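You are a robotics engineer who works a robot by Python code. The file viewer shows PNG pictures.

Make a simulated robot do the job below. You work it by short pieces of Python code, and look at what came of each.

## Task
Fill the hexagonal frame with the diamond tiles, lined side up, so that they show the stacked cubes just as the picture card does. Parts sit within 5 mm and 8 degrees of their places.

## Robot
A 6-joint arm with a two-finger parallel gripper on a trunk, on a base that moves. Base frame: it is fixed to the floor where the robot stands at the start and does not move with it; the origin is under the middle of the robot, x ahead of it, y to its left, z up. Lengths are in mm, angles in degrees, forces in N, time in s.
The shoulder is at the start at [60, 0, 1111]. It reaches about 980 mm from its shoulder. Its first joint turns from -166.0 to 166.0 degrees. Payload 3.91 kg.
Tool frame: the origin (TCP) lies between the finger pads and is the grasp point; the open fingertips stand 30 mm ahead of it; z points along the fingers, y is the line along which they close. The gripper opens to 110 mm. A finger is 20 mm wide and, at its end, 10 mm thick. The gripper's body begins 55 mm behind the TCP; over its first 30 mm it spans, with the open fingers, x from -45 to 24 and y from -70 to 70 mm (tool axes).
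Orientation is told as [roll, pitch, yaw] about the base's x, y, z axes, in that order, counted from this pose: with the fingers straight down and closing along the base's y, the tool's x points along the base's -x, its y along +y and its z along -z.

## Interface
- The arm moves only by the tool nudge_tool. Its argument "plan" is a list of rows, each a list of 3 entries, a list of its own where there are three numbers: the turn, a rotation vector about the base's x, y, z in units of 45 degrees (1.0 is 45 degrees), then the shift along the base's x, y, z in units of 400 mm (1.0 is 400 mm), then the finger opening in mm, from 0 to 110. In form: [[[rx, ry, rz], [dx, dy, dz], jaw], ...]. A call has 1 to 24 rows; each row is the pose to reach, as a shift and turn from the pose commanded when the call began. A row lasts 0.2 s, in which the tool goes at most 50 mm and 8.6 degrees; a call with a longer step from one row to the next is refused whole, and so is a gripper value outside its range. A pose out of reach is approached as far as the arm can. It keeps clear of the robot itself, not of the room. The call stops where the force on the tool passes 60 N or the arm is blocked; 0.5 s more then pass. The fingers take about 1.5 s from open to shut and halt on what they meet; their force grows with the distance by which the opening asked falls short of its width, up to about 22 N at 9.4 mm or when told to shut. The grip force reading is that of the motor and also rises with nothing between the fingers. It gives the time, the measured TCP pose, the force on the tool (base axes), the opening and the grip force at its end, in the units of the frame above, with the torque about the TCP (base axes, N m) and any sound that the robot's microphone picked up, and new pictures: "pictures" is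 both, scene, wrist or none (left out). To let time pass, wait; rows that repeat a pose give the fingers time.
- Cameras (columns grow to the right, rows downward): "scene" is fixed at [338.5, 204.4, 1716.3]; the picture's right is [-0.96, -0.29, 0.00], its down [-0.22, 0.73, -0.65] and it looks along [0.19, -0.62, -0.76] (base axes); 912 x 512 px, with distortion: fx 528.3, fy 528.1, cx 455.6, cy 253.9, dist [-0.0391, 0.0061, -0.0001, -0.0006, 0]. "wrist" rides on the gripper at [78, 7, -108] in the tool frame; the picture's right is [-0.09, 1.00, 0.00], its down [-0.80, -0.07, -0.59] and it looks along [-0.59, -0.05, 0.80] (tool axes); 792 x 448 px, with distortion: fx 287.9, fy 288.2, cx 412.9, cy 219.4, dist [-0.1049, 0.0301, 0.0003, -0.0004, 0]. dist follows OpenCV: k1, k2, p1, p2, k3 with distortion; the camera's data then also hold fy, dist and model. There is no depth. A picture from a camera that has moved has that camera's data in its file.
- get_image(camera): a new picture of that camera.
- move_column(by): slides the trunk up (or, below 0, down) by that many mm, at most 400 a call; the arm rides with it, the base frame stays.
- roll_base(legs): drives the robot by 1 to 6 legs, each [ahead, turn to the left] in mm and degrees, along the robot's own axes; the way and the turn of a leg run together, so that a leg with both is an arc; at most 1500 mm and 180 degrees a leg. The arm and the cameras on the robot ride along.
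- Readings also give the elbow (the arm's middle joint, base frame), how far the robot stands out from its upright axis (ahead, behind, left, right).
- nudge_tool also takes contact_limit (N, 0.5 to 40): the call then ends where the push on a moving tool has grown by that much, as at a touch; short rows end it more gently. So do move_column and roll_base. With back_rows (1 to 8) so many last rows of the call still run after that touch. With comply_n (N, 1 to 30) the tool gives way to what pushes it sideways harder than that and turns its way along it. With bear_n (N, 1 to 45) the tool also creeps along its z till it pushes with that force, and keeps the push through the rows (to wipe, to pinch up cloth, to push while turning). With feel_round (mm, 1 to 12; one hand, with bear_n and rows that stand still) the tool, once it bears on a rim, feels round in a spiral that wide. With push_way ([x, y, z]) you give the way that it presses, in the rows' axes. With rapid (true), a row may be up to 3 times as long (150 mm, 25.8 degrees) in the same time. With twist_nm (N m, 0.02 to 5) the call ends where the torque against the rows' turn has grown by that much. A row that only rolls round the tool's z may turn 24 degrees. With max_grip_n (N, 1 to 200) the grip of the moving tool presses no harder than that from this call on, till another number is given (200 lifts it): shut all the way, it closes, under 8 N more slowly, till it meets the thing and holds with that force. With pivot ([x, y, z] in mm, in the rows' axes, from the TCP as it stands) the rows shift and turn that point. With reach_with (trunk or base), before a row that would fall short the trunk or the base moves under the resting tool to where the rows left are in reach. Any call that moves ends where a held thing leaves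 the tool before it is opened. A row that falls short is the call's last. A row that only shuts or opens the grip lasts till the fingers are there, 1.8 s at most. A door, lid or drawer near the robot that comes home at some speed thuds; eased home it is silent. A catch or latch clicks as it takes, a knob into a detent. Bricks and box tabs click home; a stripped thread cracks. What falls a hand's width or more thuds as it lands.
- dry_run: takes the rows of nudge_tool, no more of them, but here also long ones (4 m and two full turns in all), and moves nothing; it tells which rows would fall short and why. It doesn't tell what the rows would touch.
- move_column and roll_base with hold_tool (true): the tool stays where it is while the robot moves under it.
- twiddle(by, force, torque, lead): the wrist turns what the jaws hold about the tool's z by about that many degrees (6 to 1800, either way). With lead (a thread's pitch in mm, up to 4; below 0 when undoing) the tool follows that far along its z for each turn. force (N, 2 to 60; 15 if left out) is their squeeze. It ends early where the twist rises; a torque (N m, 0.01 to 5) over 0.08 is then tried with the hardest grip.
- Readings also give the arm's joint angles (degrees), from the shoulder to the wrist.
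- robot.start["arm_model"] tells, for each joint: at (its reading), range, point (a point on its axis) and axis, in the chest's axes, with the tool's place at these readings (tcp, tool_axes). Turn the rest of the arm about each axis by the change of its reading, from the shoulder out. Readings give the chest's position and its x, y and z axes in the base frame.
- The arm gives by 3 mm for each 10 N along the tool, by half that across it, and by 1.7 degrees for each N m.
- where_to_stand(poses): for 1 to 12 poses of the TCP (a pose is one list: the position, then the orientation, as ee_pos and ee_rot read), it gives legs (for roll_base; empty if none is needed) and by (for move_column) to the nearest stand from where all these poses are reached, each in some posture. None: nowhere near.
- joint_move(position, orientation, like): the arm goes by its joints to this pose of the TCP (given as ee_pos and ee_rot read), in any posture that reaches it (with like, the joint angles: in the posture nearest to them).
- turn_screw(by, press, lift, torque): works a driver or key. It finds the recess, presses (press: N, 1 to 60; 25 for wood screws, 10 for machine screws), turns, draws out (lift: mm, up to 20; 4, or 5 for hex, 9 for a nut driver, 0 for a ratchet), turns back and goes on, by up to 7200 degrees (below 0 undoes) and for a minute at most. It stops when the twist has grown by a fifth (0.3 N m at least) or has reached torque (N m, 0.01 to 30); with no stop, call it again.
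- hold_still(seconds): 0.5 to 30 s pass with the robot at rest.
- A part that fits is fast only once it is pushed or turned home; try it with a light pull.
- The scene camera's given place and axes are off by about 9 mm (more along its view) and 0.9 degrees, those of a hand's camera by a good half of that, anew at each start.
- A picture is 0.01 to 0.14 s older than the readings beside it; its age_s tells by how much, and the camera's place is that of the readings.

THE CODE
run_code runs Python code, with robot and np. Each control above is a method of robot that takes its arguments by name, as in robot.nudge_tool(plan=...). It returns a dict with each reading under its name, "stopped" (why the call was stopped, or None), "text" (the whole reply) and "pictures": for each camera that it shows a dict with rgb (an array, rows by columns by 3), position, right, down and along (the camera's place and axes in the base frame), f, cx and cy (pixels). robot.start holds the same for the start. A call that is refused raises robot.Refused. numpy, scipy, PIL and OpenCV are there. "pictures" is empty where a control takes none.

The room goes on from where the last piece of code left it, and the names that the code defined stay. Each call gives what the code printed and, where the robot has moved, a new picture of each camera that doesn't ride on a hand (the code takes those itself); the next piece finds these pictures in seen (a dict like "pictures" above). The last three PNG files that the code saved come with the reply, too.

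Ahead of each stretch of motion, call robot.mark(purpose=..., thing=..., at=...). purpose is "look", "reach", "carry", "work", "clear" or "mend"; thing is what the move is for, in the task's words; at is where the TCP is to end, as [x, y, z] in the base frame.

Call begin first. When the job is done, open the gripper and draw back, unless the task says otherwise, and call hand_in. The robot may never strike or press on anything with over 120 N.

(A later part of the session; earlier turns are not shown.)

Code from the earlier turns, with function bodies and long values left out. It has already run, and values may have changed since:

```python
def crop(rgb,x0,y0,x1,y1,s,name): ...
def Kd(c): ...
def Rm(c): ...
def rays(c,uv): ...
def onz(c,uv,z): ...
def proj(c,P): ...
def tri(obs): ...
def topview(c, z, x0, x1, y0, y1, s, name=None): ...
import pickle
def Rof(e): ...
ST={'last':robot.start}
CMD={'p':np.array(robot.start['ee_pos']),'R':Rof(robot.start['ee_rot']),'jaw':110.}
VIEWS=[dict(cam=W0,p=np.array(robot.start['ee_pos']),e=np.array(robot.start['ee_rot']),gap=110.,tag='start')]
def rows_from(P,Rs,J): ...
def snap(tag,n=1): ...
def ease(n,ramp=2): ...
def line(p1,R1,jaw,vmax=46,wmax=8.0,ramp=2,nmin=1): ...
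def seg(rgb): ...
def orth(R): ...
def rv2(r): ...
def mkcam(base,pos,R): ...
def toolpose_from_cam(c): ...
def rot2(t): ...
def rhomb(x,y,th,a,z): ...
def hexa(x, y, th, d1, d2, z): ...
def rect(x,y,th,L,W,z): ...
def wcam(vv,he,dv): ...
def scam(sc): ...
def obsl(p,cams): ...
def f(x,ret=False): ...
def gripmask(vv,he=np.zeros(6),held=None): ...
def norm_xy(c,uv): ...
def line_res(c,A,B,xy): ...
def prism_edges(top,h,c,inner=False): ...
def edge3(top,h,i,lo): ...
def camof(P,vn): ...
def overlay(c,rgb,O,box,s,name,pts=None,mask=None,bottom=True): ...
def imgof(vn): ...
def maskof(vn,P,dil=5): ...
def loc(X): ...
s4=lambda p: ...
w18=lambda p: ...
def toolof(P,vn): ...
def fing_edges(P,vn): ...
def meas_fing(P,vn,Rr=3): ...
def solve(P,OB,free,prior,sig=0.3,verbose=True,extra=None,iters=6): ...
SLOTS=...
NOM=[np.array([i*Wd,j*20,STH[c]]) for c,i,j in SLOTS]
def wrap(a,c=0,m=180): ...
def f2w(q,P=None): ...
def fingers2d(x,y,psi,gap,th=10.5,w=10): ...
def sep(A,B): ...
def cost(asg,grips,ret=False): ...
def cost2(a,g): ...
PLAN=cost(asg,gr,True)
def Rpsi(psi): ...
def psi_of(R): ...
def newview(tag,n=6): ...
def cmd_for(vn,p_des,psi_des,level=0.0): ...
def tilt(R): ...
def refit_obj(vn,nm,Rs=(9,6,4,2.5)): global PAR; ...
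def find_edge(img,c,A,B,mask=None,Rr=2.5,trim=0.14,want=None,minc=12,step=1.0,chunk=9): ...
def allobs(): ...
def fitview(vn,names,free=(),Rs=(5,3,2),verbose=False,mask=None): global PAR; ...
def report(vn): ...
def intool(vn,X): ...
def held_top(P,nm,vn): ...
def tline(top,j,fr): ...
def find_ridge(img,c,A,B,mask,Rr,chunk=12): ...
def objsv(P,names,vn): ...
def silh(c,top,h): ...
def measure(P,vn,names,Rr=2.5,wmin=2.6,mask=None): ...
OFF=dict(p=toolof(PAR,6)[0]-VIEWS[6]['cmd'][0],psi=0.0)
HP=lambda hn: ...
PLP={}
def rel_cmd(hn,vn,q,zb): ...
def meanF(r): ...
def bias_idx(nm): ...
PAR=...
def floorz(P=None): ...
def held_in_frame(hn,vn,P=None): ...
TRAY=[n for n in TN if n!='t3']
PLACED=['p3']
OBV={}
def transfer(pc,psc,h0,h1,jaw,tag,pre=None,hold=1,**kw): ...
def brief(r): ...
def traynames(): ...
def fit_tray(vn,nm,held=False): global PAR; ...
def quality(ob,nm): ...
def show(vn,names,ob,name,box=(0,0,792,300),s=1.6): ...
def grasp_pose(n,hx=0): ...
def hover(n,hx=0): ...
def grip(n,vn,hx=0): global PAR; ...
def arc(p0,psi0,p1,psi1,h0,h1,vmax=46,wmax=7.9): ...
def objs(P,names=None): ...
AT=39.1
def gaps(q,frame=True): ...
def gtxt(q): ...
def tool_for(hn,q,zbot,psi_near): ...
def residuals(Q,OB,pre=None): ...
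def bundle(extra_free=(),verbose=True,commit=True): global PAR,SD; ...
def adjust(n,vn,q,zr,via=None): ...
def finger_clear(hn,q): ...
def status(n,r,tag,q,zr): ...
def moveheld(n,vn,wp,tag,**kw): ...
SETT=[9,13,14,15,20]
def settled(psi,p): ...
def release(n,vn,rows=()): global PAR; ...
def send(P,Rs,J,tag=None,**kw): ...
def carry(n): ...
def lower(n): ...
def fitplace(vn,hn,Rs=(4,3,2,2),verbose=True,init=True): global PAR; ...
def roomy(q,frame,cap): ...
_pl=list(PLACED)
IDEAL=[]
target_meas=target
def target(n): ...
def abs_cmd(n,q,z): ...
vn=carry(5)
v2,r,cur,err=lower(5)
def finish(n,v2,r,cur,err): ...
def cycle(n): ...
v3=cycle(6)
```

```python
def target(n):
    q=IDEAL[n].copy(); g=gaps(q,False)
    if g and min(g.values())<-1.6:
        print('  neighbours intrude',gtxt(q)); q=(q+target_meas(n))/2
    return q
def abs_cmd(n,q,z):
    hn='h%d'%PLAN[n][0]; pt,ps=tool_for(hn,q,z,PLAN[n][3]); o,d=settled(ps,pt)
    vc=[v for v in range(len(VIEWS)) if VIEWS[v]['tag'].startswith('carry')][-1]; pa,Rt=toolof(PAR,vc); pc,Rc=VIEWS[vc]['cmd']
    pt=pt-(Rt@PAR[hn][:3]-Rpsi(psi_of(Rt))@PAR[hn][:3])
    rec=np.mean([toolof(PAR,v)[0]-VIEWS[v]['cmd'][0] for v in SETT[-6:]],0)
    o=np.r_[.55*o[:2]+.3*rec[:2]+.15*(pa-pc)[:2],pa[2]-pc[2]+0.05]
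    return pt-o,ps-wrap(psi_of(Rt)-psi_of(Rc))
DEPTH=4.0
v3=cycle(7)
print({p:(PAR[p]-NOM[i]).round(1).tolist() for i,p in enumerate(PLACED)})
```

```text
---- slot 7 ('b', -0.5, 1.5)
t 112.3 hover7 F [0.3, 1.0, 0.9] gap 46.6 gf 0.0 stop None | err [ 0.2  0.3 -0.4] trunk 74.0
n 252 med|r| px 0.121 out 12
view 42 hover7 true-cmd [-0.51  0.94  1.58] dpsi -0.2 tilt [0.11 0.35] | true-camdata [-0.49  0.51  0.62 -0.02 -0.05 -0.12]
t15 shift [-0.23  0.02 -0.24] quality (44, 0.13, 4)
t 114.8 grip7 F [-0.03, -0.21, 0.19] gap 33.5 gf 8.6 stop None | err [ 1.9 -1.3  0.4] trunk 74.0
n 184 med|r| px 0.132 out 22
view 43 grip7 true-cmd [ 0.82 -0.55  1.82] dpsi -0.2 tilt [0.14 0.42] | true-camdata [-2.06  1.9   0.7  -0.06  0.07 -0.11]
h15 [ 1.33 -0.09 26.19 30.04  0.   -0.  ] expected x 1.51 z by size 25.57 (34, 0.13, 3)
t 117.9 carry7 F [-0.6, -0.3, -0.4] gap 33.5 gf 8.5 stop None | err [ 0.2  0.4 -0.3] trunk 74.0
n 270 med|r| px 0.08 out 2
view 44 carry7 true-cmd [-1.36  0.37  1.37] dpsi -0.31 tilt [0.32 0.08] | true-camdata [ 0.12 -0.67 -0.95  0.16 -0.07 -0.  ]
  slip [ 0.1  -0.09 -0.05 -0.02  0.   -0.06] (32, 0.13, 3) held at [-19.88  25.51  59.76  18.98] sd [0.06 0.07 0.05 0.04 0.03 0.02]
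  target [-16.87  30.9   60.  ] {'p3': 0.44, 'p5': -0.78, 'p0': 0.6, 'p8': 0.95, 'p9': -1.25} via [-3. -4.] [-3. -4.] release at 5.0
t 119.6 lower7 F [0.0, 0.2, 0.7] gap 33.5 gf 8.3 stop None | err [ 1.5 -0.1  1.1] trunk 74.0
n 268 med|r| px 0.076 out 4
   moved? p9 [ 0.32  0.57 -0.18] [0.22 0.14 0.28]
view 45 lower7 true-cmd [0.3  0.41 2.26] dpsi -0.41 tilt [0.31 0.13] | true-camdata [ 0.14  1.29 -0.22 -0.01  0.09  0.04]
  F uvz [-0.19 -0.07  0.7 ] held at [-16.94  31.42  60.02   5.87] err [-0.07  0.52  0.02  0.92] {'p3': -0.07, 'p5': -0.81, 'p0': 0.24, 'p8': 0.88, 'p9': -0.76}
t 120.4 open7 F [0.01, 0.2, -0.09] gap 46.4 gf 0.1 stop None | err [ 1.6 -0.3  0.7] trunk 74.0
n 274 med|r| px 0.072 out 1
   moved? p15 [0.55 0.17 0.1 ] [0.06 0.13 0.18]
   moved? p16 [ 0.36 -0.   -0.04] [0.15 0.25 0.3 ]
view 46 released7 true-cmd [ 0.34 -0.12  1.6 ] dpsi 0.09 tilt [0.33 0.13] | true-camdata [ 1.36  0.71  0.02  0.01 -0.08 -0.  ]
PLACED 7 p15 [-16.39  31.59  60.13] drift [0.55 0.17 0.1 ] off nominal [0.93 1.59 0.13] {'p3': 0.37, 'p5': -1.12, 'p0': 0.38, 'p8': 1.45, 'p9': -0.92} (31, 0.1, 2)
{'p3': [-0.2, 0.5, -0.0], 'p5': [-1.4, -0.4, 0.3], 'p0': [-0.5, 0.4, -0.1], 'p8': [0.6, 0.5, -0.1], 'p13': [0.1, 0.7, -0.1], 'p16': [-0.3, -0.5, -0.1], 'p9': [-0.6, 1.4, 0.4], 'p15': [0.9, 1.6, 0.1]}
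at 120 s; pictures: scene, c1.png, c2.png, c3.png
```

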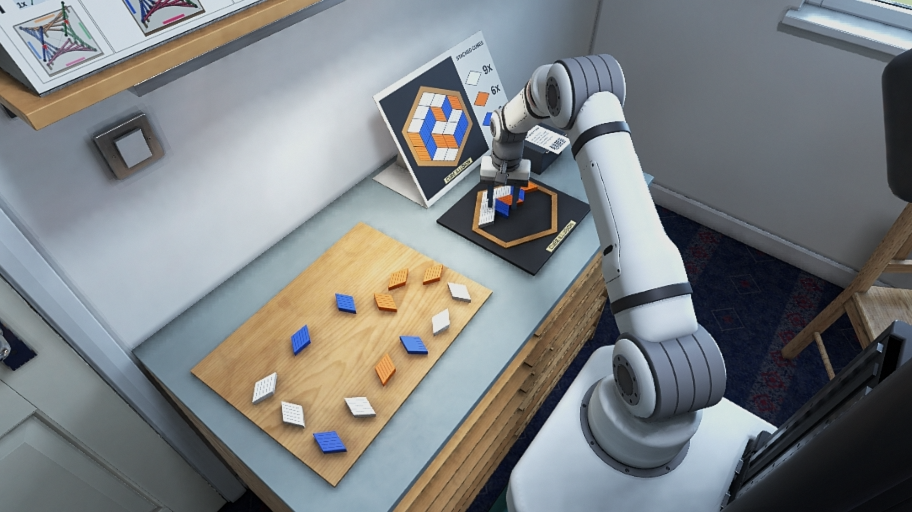

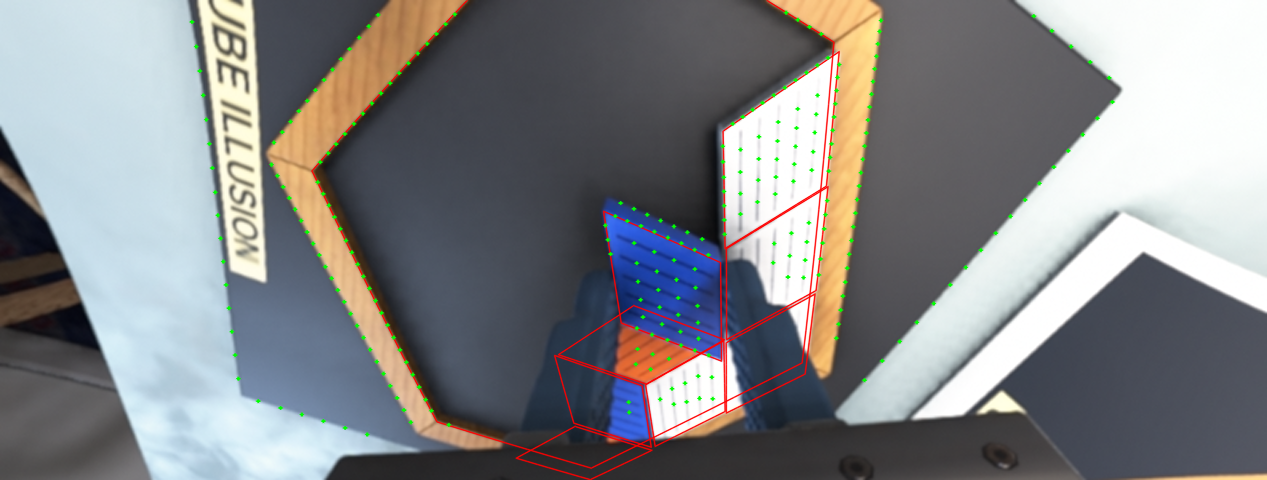

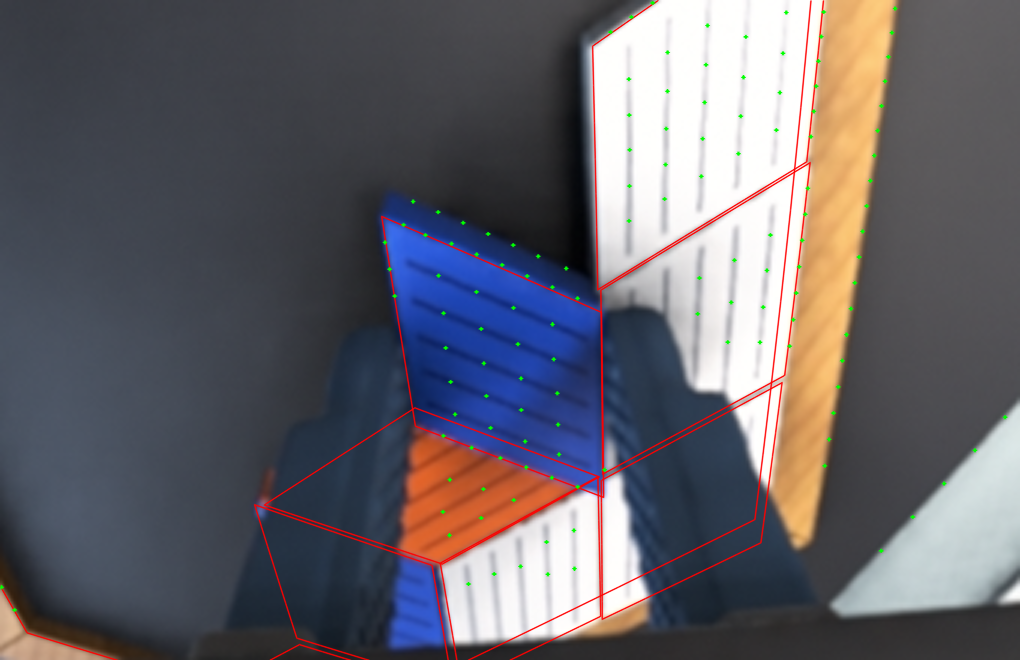

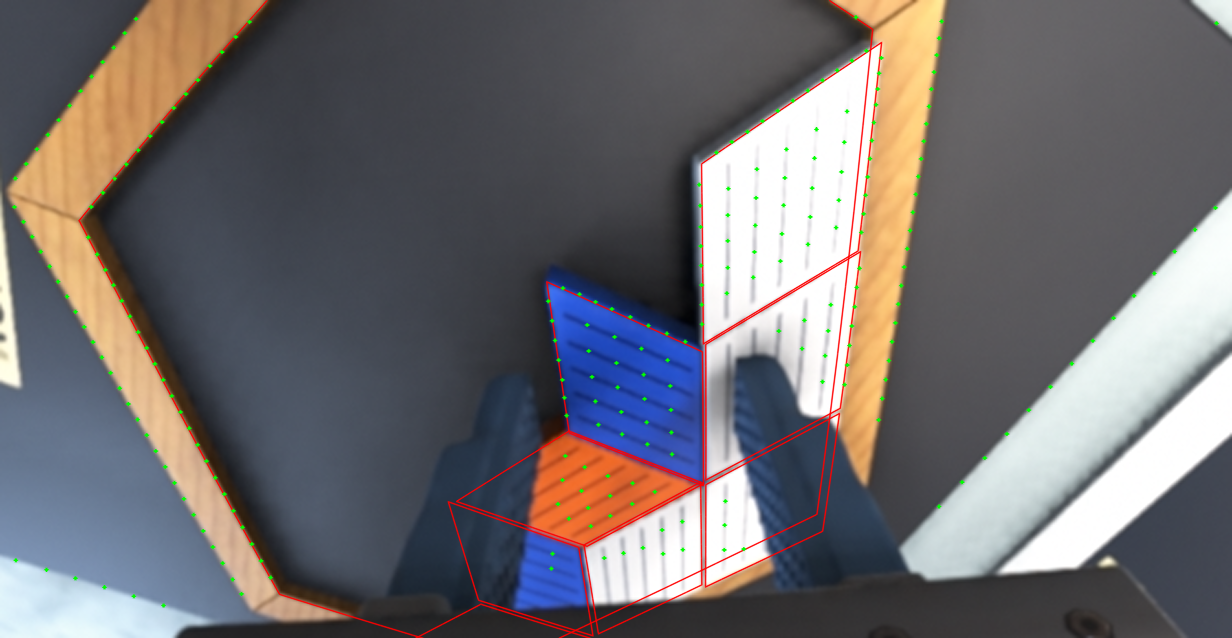

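```python
def fitplace(vn,hn,Rs=(4,3,2,2),verbose=True,init=True):
    global PAR
    key='v%d'%vn; names=['fi','fo','board']+list(PLACED)+([hn] if hn else []); hp=HP(hn) if hn else None
    pc,Rc=VIEWS[vn]['cmd']; o,d=settled(psi_of(Rc),pc)
    if init: PAR[key]=np.r_[pc+o-VIEWS[vn]['tp'][0],0,0,0]
    pri=(PAR[key].copy(),np.array([1,1,1,.15,.15,.2]))
    fr=PAR['frame']; uv=rot2(fr[2]).T@(pc[:2]-fr[:2]); near=[p for p in PLACED if np.linalg.norm(PAR[p][:2]-uv)<78]
    pairs=[(a,b) for a in near for b in PLACED if a!=b and (b not in near or a<b) and sep(rhomb(*PAR[a],AT,0)[:,:2],rhomb(*PAR[b],AT,0)[:,:2])<2]
    def ex(Q):
        Rh={p:rhomb(*Q[p],AT,0)[:,:2] for p in set(sum(pairs,()))}
        return np.array([np.logaddexp(0,-(sep(Rh[a],Rh[b])+0.2)/0.08)*0.08/0.15 for a,b in pairs])
    for j,Rr in enumerate(Rs):
        ob=measure(PAR,vn,names,Rr)
        for o in ob:
            if o['o'] in PLACED and o['o'] not in near: o['w']*=0.5 if o['lo']==2 else 0.3
            elif o['o'] in PLACED and o['lo']==0: o['w']*=0.6
        if j==0: ob=[o for o in ob if o['o']!=hn and o['lo']!=2]
        seen=near if j>0 else []
        pr={key:pri,hn:hp}; pr.update({p:PLP[p] for p in seen})
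        PAR,sd=solve(PAR,ob,[key]+([hn] if (hn and j>0) else [])+seen,pr,verbose=verbose and j==len(Rs)-1,iters=4,extra=ex if (j>1 and pairs) else None)
    for p in seen:
        d=PAR[p]-PLP[p][0]
        if np.abs(d[:2]).max()>0.4 or abs(d[2])>0.6: print('   moved?',p,d.round(2),sd[p].round(2))
        PLP[p]=(PAR[p].copy(),np.array([.35,.35,.3]))
    OBV[vn]=ob; return ob,sd
def offs(): print({i:(PAR[p]-NOM[i]).round(1).tolist() for i,p in enumerate(PLACED)})
fitplace(v3,None); offs()
v3=cycle(8); offs()
```

```text
n 274 med|r| px 0.067 out 0
   moved? p5 [0.66 0.39 0.04] [0.12 0.09 0.26]
{0: [-0.2, 0.6, 0.0], 1: [-0.8, 0.0, 0.4], 2: [-0.5, 0.4, -0.0], 3: [0.6, 0.5, -0.1], 4: [0.1, 0.7, -0.1], 5: [-0.2, -0.5, -0.1], 6: [-0.4, 1.3, -0.0], 7: [0.9, 1.6, 0.3]}
---- slot 8 ('b', -1.5, 0.5)
t 124.0 hover8 F [0.1, 0.0, -0.3] gap 46.4 gf 0.1 stop None | err [0.5 2.3 1.3] trunk 74.0
n 360 med|r| px 0.124 out 21
view 47 hover8 true-cmd [0.08 0.56 3.01] dpsi -0.1 tilt [-0.17  0.02] | true-camdata [ 0.02  0.33  0.03 -0.04  0.02  0.04]
t17 shift [ 0.08 -0.18  0.37] quality (44, 0.11, 4)
t 126.3 grip8 F [-0.04, 0.13, 0.21] gap 33.5 gf 8.5 stop None | err [0.6 0.7 0.5] trunk 74.0
n 307 med|r| px 0.126 out 25
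view 48 grip8 true-cmd [-0.09  0.6   2.09] dpsi -0.09 tilt [-0.13  0.06] | true-camdata [-0.11 -0.94  1.23 -0.08  0.01  0.08]
h17 [-0.6  -0.18 25.08 30.37 -0.    0.  ] expected x -0.09 z by size 24.72 (37, 0.15, 4)
t 129.6 carry8 F [-1.3, -0.6, -0.5] gap 33.5 gf 8.9 stop None | err [-2.1  1.2  0.3] trunk 74.0
n 252 med|r| px 0.09 out 3
view 49 carry8 true-cmd [-1.62  0.95  1.45] dpsi -0.04 tilt [0.16 0.32] | true-camdata [ 0.1  -0.09 -0.48  0.06  0.16  0.25]
  slip [ 0.04  0.02 -0.1  -0.24 -0.2  -0.02] (31, 0.16, 4) held at [-53.23   5.39  59.84  18.98] sd [0.05 0.06 0.05 0.05 0.03 0.02]
  target [-51.41  11.    60.  ] {'p0': 0.83, 'p8': 0.29, 'p15': 1.08} via [-1.4 -3.3] [-0.7 -2.3] release at 6.1
t 131.2 lower8 F [0.9, -0.4, 0.0] gap 33.5 gf 8.0 stop None | err [0.8 0.4 1.1] trunk 74.0
n 257 med|r| px 0.09 out 2
view 50 lower8 true-cmd [-1.26  0.96  1.22] dpsi 0.02 tilt [0.15 0.21] | true-camdata [-0.18 -1.42 -1.22  0.05 -0.01 -0.06]
  F uvz [0.06 0.98 0.  ] held at [-51.52   9.56  59.66   5.89] err [-0.11 -1.44 -0.34 -0.23] {'p0': 2.2, 'p8': 1.44, 'p15': 1.03}
t 132.0 adjust8 F [-1.11, -0.31, -0.19] gap 33.5 gf 7.9 stop None | err [-0.5  0.9  2. ] trunk 74.0
n 259 med|r| px 0.087 out 7
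   moved? p8 [-0.51  0.63  0.  ] [0.11 0.08 0.21]
view 51 adjust8 true-cmd [-0.81  0.68  2.16] dpsi -0.37 tilt [0.11 0.27] | true-camdata [-0.31  0.02 -0.39 -0.02 -0.   -0.11]
  F uvz [ 0.68 -0.93 -0.19] held at [-51.31  11.65  59.83   7.16] err [ 0.1   0.65 -0.17  1.04] {'p0': 0.44, 'p8': 0.56, 'p15': 0.9}
t 132.6 open8 F [-0.19, -0.32, 0.28] gap 46.7 gf 0.1 stop None | err [-0.3  0.7  1.5] trunk 74.0
n 252 med|r| px 0.079 out 2
   moved? p17 [ 0.57 -0.38  0.02] [0.05 0.14 0.19]
view 52 released8 true-cmd [-0.58  0.43  1.43] dpsi -0.32 tilt [0.14 0.3 ] | true-camdata [-0.22 -0.08 -0.6  -0.02  0.03 -0.08]
PLACED 8 p17 [-50.74  11.27  59.85] drift [ 0.57 -0.38  0.02] off nominal [ 1.22  1.27 -0.15] {'p0': 1.02, 'p8': 0.96, 'p15': 0.35} (29, 0.08, 2)
{0: [-0.2, 0.6, 0.0], 1: [-0.8, 0.0, 0.4], 2: [-0.4, 0.5, -0.0], 3: [0.2, 0.9, 0.1], 4: [0.1, 0.7, -0.1], 5: [-0.2, -0.5, -0.1], 6: [0.0, 0.6, 0.4], 7: [0.9, 1.3, 0.4], 8: [1.2, 1.3, -0.2]}
at 133 s; pictures: scene, c1.png, c2.png, c3.png
```

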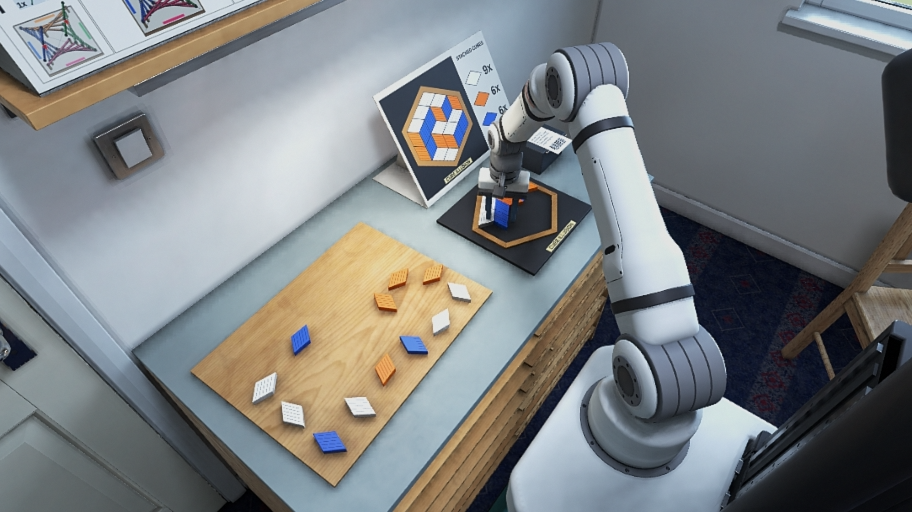

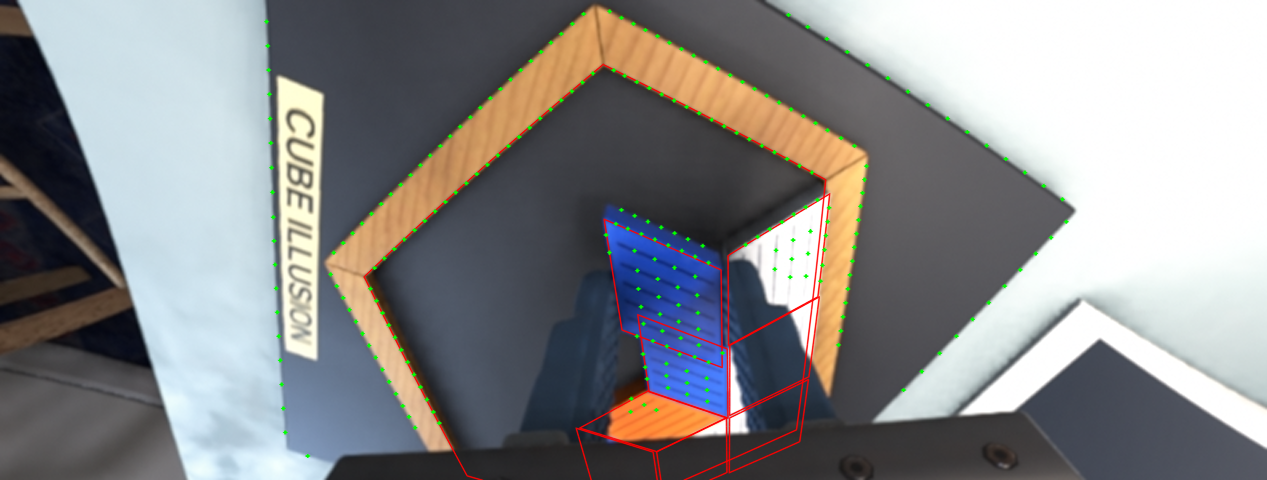

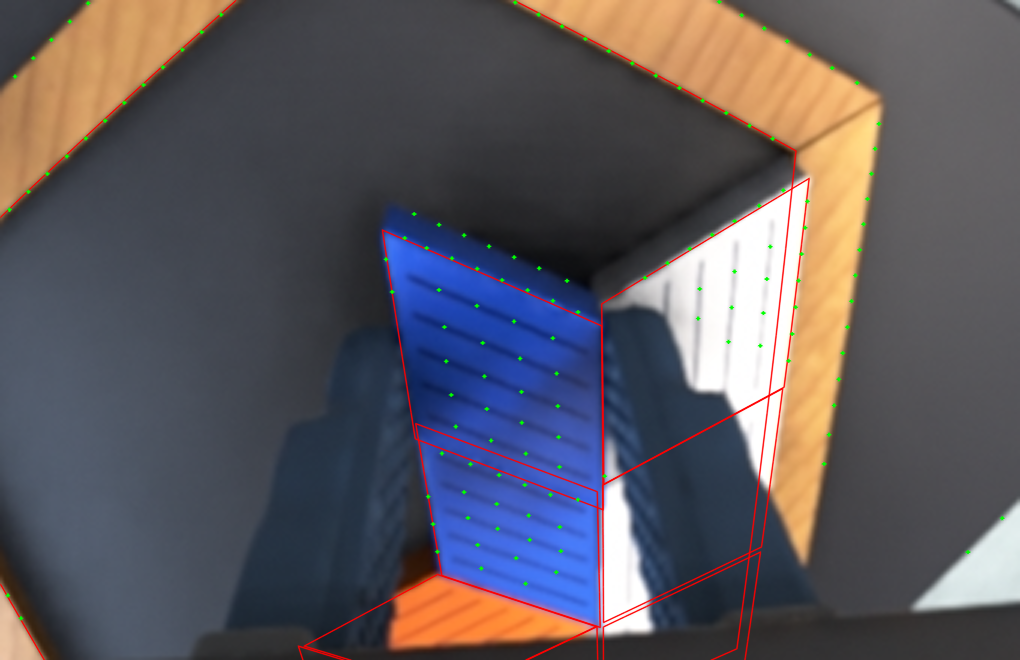

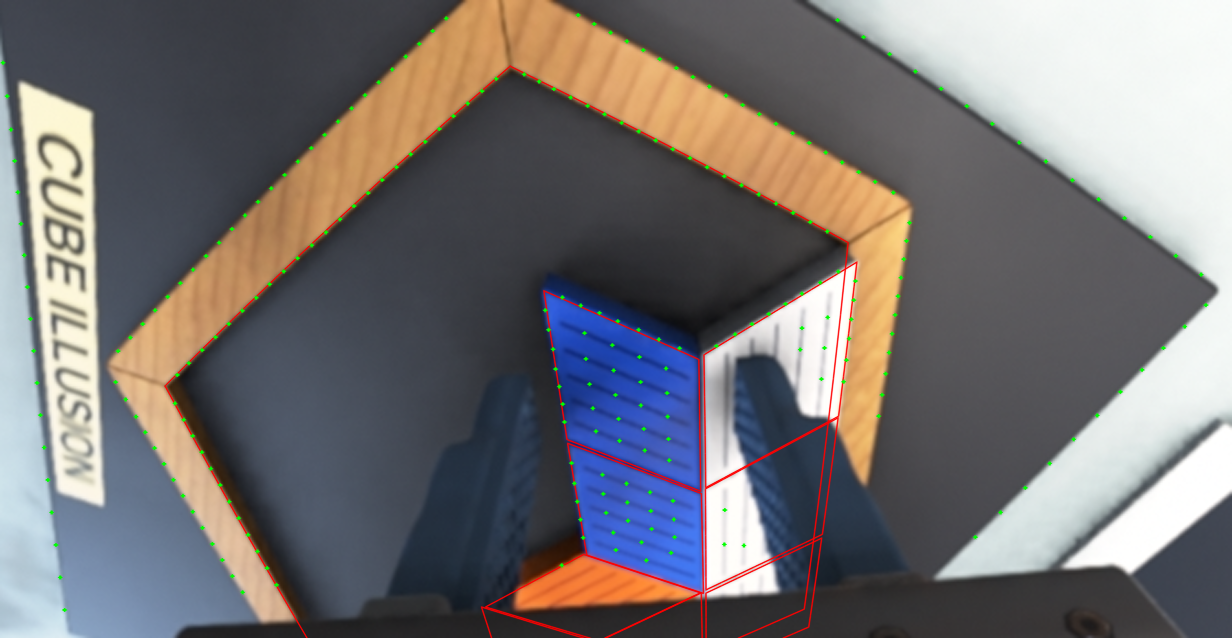

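```python
v3=cycle(9); offs()
```

```text
---- slot 9 ('o', -2.5, 0.5)
t 135.7 hover9 F [-0.2, -0.3, 0.3] gap 46.7 gf 0.2 stop None | err [1.1 3.4 0.8] trunk 74.0
n 372 med|r| px 0.176 out 37
view 53 hover9 true-cmd [1.35 2.85 1.05] dpsi -0.03 tilt [0.2  0.53] | true-camdata [ 1.28  0.02  0.7   0.04 -0.    0.03]
t12 shift [-0.34  0.16  0.08] quality (44, 0.1, 4)
t 138.0 grip9 F [0.06, 0.0, -0.05] gap 33.3 gf 7.9 stop None | err [1.2 0.2 1.6] trunk 74.0
n 307 med|r| px 0.24 out 28
view 54 grip9 true-cmd [-0.33  1.34  2.28] dpsi -0.09 tilt [0.03 0.06] | true-camdata [-0.25  0.65 -0.23 -0.07  0.01  0.2 ]
h12 [ 0.38 -0.12 27.24 30.43 -0.   -0.  ] expected x 0.12 z by size 26.75 (37, 0.09, 3)
t 141.1 carry9 F [0.0, -0.4, -0.3] gap 33.3 gf 8.6 stop None | err [-0.9  1.   1.3] trunk 74.0
n 321 med|r| px 0.136 out 5
view 55 carry9 true-cmd [-0.98  0.96  2.35] dpsi -0.15 tilt [-0.04  0.27] | true-camdata [-0.4   0.31  0.89  0.03  0.06  0.02]
  slip [ 0.05 -0.03 -0.07 -0.29 -0.09  0.04] (37, 0.19, 4) held at [-87.24   8.22 119.73  19.9 ] sd [0.07 0.04 0.09 0.03 0.04 0.02]
  target [-86.15  11.   120.  ] {'p8': 0.5, 'p17': 1.44, 'w120': 0.66, 'w180': 1.43} via [-1.4 -1.4] [-0. -1.] release at 3.9
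t 142.9 lower9 F [-0.9, 0.2, 1.5] gap 33.3 gf 8.2 stop stopped in row 6: the force on the tool changed by as much as was asked; the commanded pose now lies on the row's line, as far along as the tool got | err [-0.2  0.1  0.5] trunk 74.0
   > stopped in row 6: the force on the tool changed by as much as was asked; the commanded pose now lies on the row's line, as far along as the tool got
n 328 med|r| px 0.177 out 17
view 56 lower9 true-cmd [-0.36  0.23  1.38] dpsi -0.47 tilt [-0.11  0.29] | true-camdata [-0.04  0.36  0.16  0.03  0.16 -0.07]
  F uvz [ 0.13 -0.91  1.5 ] held at [-85.79  10.68 119.82   2.98] err [ 0.36 -0.32 -0.18 -0.95] {'p8': 0.52, 'p17': 0.95, 'w120': 1.12, 'w180': 1.77}
Traceback (most recent call last):
  File "code54", line 2, in <module>
    v3=cycle(9); offs()
  File "code51", line 15, in cycle
    vn=hover(n); grip(n,vn); carry(n); v3=finish(n,*lower(n))
                                          ~~~~~~^^^^^^^^^^^^^
  File "code51", line 4, in finish
    assert r['stopped'] is None,'touch on the way down'
           ^^^^^^^^^^^^^^^^^^^^
AssertionError: touch on the way down
at 143 s; pictures: scene, c1.png, c2.png
```

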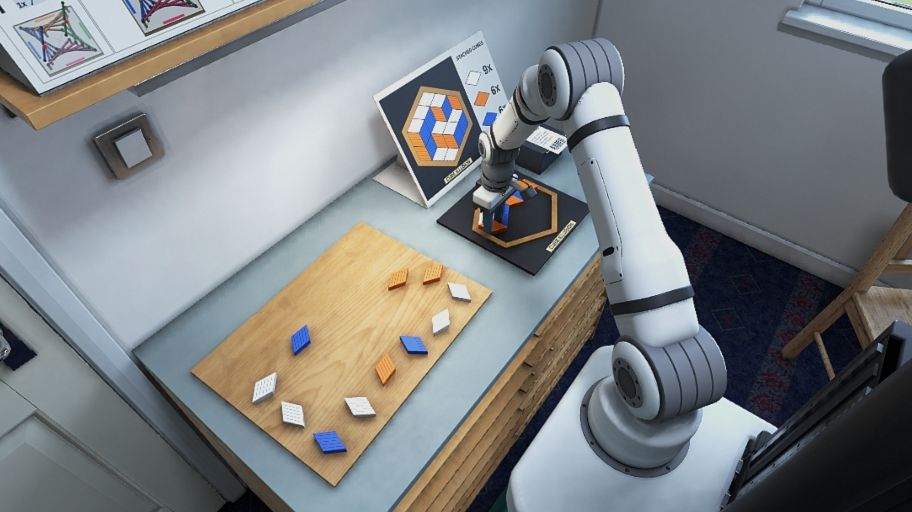

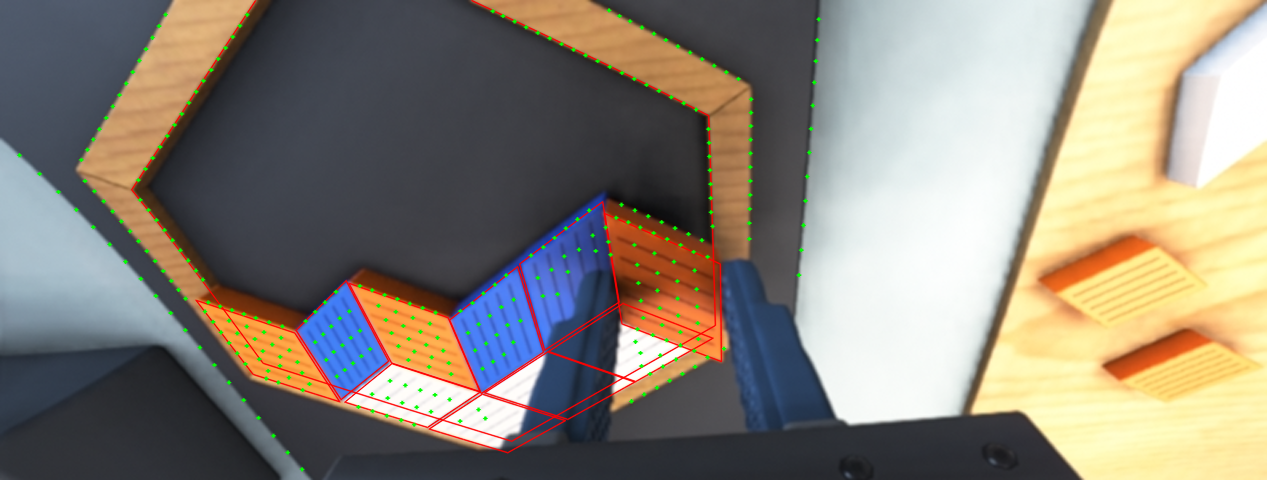

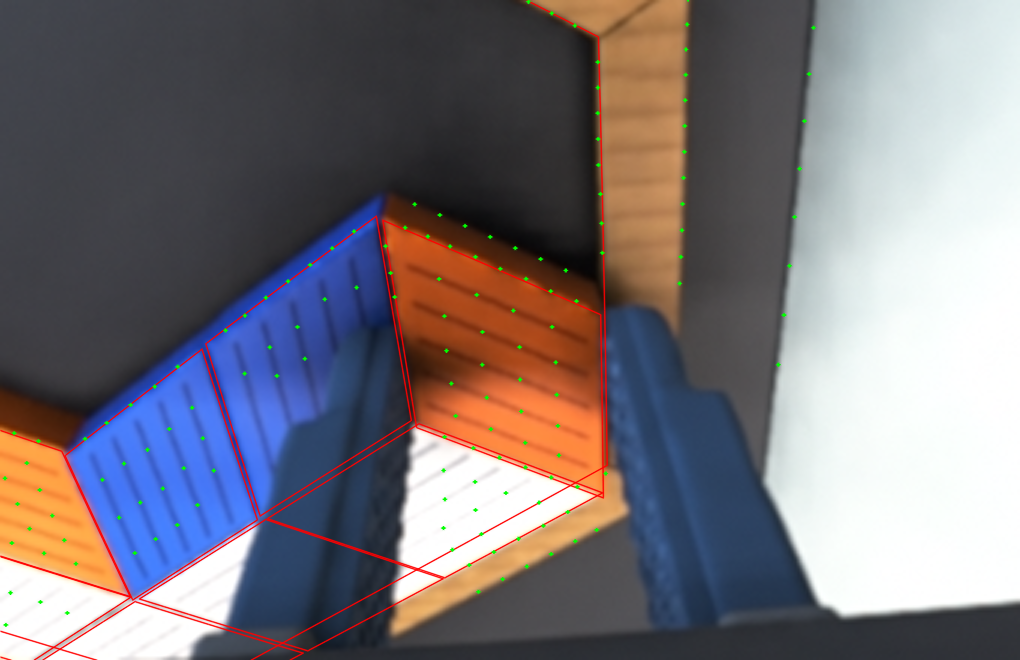

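```python
v2=len(VIEWS)-1; cur=held_in_frame('h12',v2); qq=cur[:3].copy()
r=moveheld(9,v2,[(qq,cur[3]+1.3)]*2,'ease'); v2,cur,err=status(9,r,'ease',qq,cur[3]+1.3)
assert cur[3]-(29.95-PAR['h12'][2])>0.6
v3=release(9,v2); offs()
def abs_cmd(n,q,z):
    hn='h%d'%PLAN[n][0]; pt,ps=tool_for(hn,q,z,PLAN[n][3]); o,d=settled(ps,pt)
    vc=[v for v in range(len(VIEWS)) if VIEWS[v]['tag'].startswith('carry')][-1]; pa,Rt=toolof(PAR,vc); pc,Rc=VIEWS[vc]['cmd']
    pt=pt-(Rt@PAR[hn][:3]-Rpsi(psi_of(Rt))@PAR[hn][:3])
    rec=np.mean([toolof(PAR,v)[0]-VIEWS[v]['cmd'][0] for v in SETT[-6:]],0)
    o=np.r_[.5*o[:2]+.3*rec[:2]+.2*(pa-pc)[:2],.5*(pa[2]-pc[2])+.5*rec[2]-0.35]
    return pt-o,ps-wrap(psi_of(Rt)-psi_of(Rc))
def cmd_for(vn,p_des,psi_des):
    pa,Ra=toolof(PAR,vn); pc,Rc=VIEWS[vn]['cmd']; o=.5*(pa-pc)+.5*OFF['p']
    return np.array(p_des)-o, psi_des-(psi_of(Ra)-psi_of(Rc))
OFF['p']=np.array([0,0.7,2.0]); DEPTH=4.2
```

```text
t 143.4 ease9 F [-0.4, 0.4, -0.7] gap 33.3 gf 8.6 stop None | err [-0.1 -0.3  0.7] trunk 74.0
n 318 med|r| px 0.149 out 10
view 57 ease9 true-cmd [-0.2  0.2  0.7] dpsi -0.44 tilt [-0.07  0.28] | true-camdata [ 0.17  1.09 -0.31 -0.07  0.12 -0.01]
  F uvz [-0.24 -0.51 -0.7 ] held at [-85.76  10.77 119.71   3.64] err [ 0.03  0.08 -0.12 -0.64] {'p8': 0.37, 'p17': 0.9, 'w120': 1.06, 'w180': 1.78}
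t 144.2 open9 F [-0.14, -0.02, 0.0] gap 45.3 gf 0.0 stop None | err [-0.1 -0.1  0.7] trunk 74.0
n 304 med|r| px 0.134 out 10
   moved? p12 [-0.53 -0.51  0.58] [0.12 0.09 0.18]
view 58 released9 true-cmd [-0.16  0.29  0.68] dpsi -0.22 tilt [-0.04  0.28] | true-camdata [ 1.02  1.81 -0.8  -0.    0.24 -0.07]
PLACED 9 p12 [-86.29  10.25 120.29] drift [-0.53 -0.51  0.58] off nominal [0.31 0.25 0.29] {'p8': 1.26, 'p17': 1.43, 'w120': 1.24, 'w180': 1.15} (34, 0.08, 2)
{0: [-0.2, 0.6, 0.0], 1: [-0.8, 0.0, 0.4], 2: [-0.4, 0.4, 0.0], 3: [0.2, 0.9, 0.1], 4: [0.1, 0.7, -0.1], 5: [-0.2, -0.5, -0.1], 6: [0.0, 0.6, 0.4], 7: [0.8, 1.5, 0.4], 8: [1.0, 0.9, 0.2], 9: [0.3, 0.3, 0.3]}
at 144 s; pictures: scene, c2.png, c3.png
```

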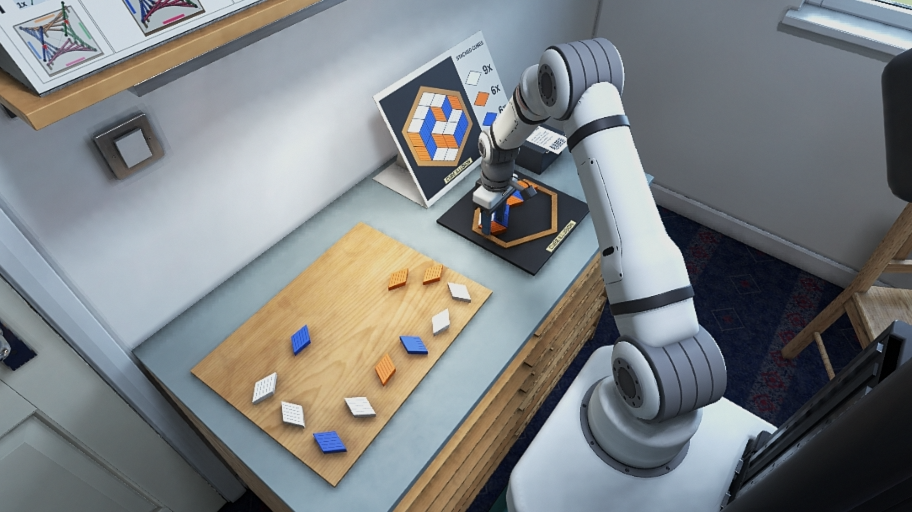

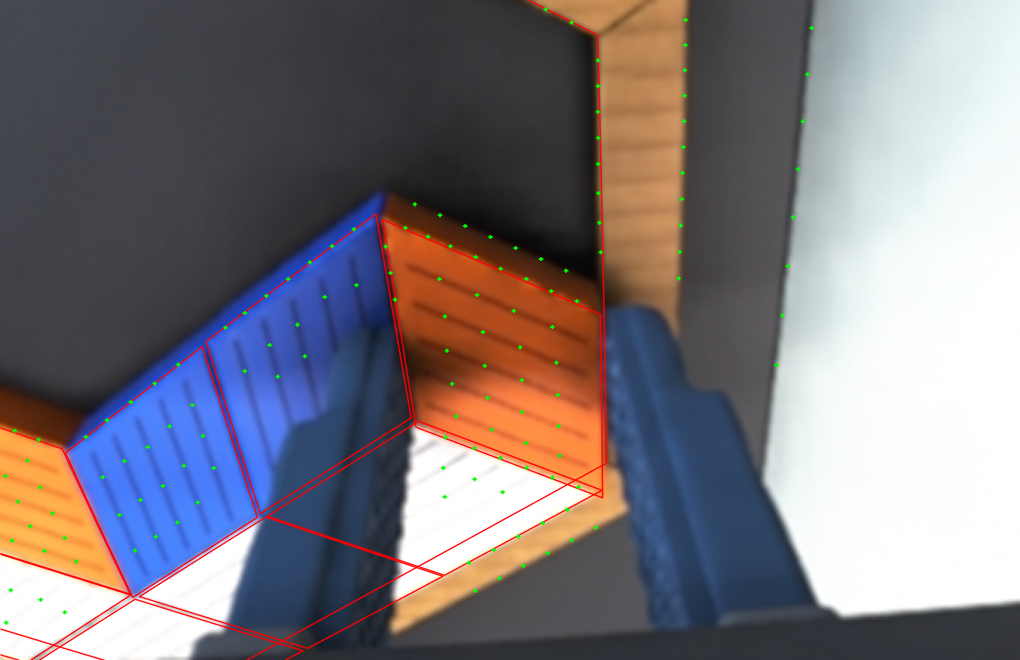

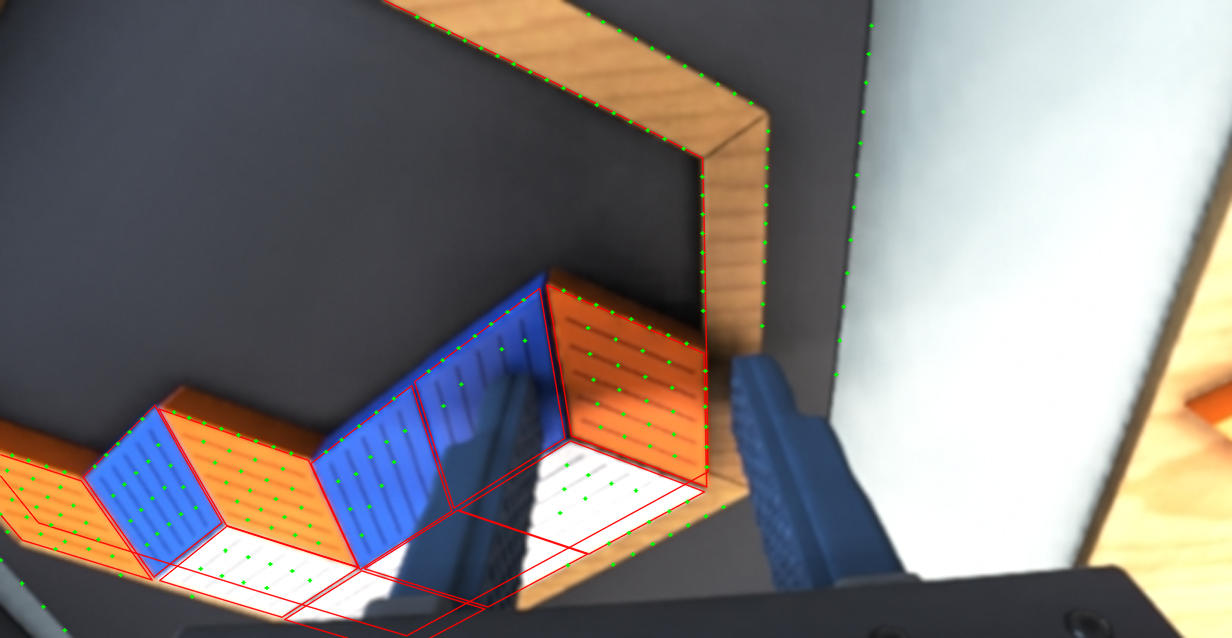

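```python
OFF['p']=np.array([0,0.7,1.5])
v3=cycle(10); offs()
```

```text
---- slot 10 ('w', 2, 0)
t 146.7 hover10 F [0.6, -0.2, -0.9] gap 45.3 gf 0.2 stop None | err [-0.3 -0.1  0.3] trunk 74.0
n 340 med|r| px 0.147 out 23
view 59 hover10 true-cmd [-1.07  0.9   2.12] dpsi -0.12 tilt [-0.12  0.21] | true-camdata [-0.62  1.11 -0.53 -0.01  0.01  0.04]
t1 shift [-0.5  -0.2  -0.35] quality (43, 0.06, 4)
t 149.0 grip10 F [-0.03, -0.25, 0.3] gap 33.4 gf 9.0 stop None | err [-0.4  0.9  1.1] trunk 74.0
n 234 med|r| px 0.206 out 11
view 60 grip10 true-cmd [-0.72  0.58  1.91] dpsi 0.01 tilt [-0.1   0.34] | true-camdata [-0.71  0.98 -0.11  0.14  0.07 -0.04]
h1 [ -0.44   0.04  26.05 -29.77  -0.    -0.  ] expected x -0.36 z by size 26.04 (36, 0.1, 4)
t 152.3 carry10 F [-0.4, -0.8, -0.6] gap 33.4 gf 8.5 stop None | err [-0.2 -1.3  0.8] trunk 74.0
n 294 med|r| px 0.09 out 0
   moved? p5 [ 0.43  0.25 -0.39] [0.14 0.09 0.22]
view 61 carry10 true-cmd [-1.23  0.08  2.36] dpsi 0.1 tilt [0.01 0.28] | true-camdata [ 0.46 -0.89  0.9  -0.19  0.05  0.06]
  slip [-0.1   0.01  0.02 -0.28  0.11 -0.1 ] (38, 0.06, 4) held at [ 7.082e+01 -3.180e+00 -6.000e-02  1.963e+01] sd [0.08 0.07 0.05 0.04 0.04 0.03]
  target [69.53  0.6   0.  ] {'p13': 0.7, 'p16': 0.06, 'p9': 1.49, 'w0': 1.12} via [ 0.6 -2.3] [-0.7 -2.7] release at 5.0
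t 153.8 lower10 F [-0.7, 0.3, -0.2] gap 33.4 gf 8.3 stop None | err [-0.1  0.6  1.2] trunk 74.0
n 318 med|r| px 0.081 out 1
view 62 lower10 true-cmd [-1.26  0.69  2.19] dpsi 0.14 tilt [0.06 0.3 ] | true-camdata [ 0.21  0.   -0.18 -0.16  0.03  0.13]
  F uvz [-0.04 -0.76 -0.2 ] held at [ 6.962e+01 -4.400e-01  6.000e-02  5.610e+00] err [ 0.08 -1.04  0.06  0.58] {'p13': 1.6, 'p16': 1.0, 'p9': 2.47, 'w0': 1.04}
t 154.6 open10 F [0.02, -0.05, 0.04] gap 45.4 gf 0.0 stop None | err [0.1 0.5 0.8] trunk 74.0
n 356 med|r| px 0.093 out 1
   moved? p1 [-0.01  0.84 -0.07] [0.11 0.08 0.17]
view 63 released10 true-cmd [-0.46  0.51  2.07] dpsi 0.14 tilt [0.04 0.26] | true-camdata [ 0.82 -0.09  0.11 -0.19 -0.03  0.12]
PLACED 10 p1 [ 6.961e+01  3.900e-01 -1.000e-02] drift [-0.01  0.84 -0.07] off nominal [ 0.33  0.39 -0.01] {'p13': 0.83, 'p16': 0.29, 'p9': 1.66, 'w0': 1.04} (32, 0.07, 2)
{0: [-0.2, 0.6, 0.0], 1: [-0.2, 0.3, -0.5], 2: [-0.4, 0.4, 0.0], 3: [0.2, 0.9, 0.1], 4: [-0.2, 0.8, -0.1], 5: [-0.2, -0.5, -0.0], 6: [0.2, 0.9, -0.1], 7: [0.8, 1.5, 0.4], 8: [1.0, 0.9, 0.2], 9: [0.3, 0.3, 0.3], 10: [0.3, 0.4, -0.0]}
at 155 s; pictures: scene, c1.png, c2.png, c3.png
```

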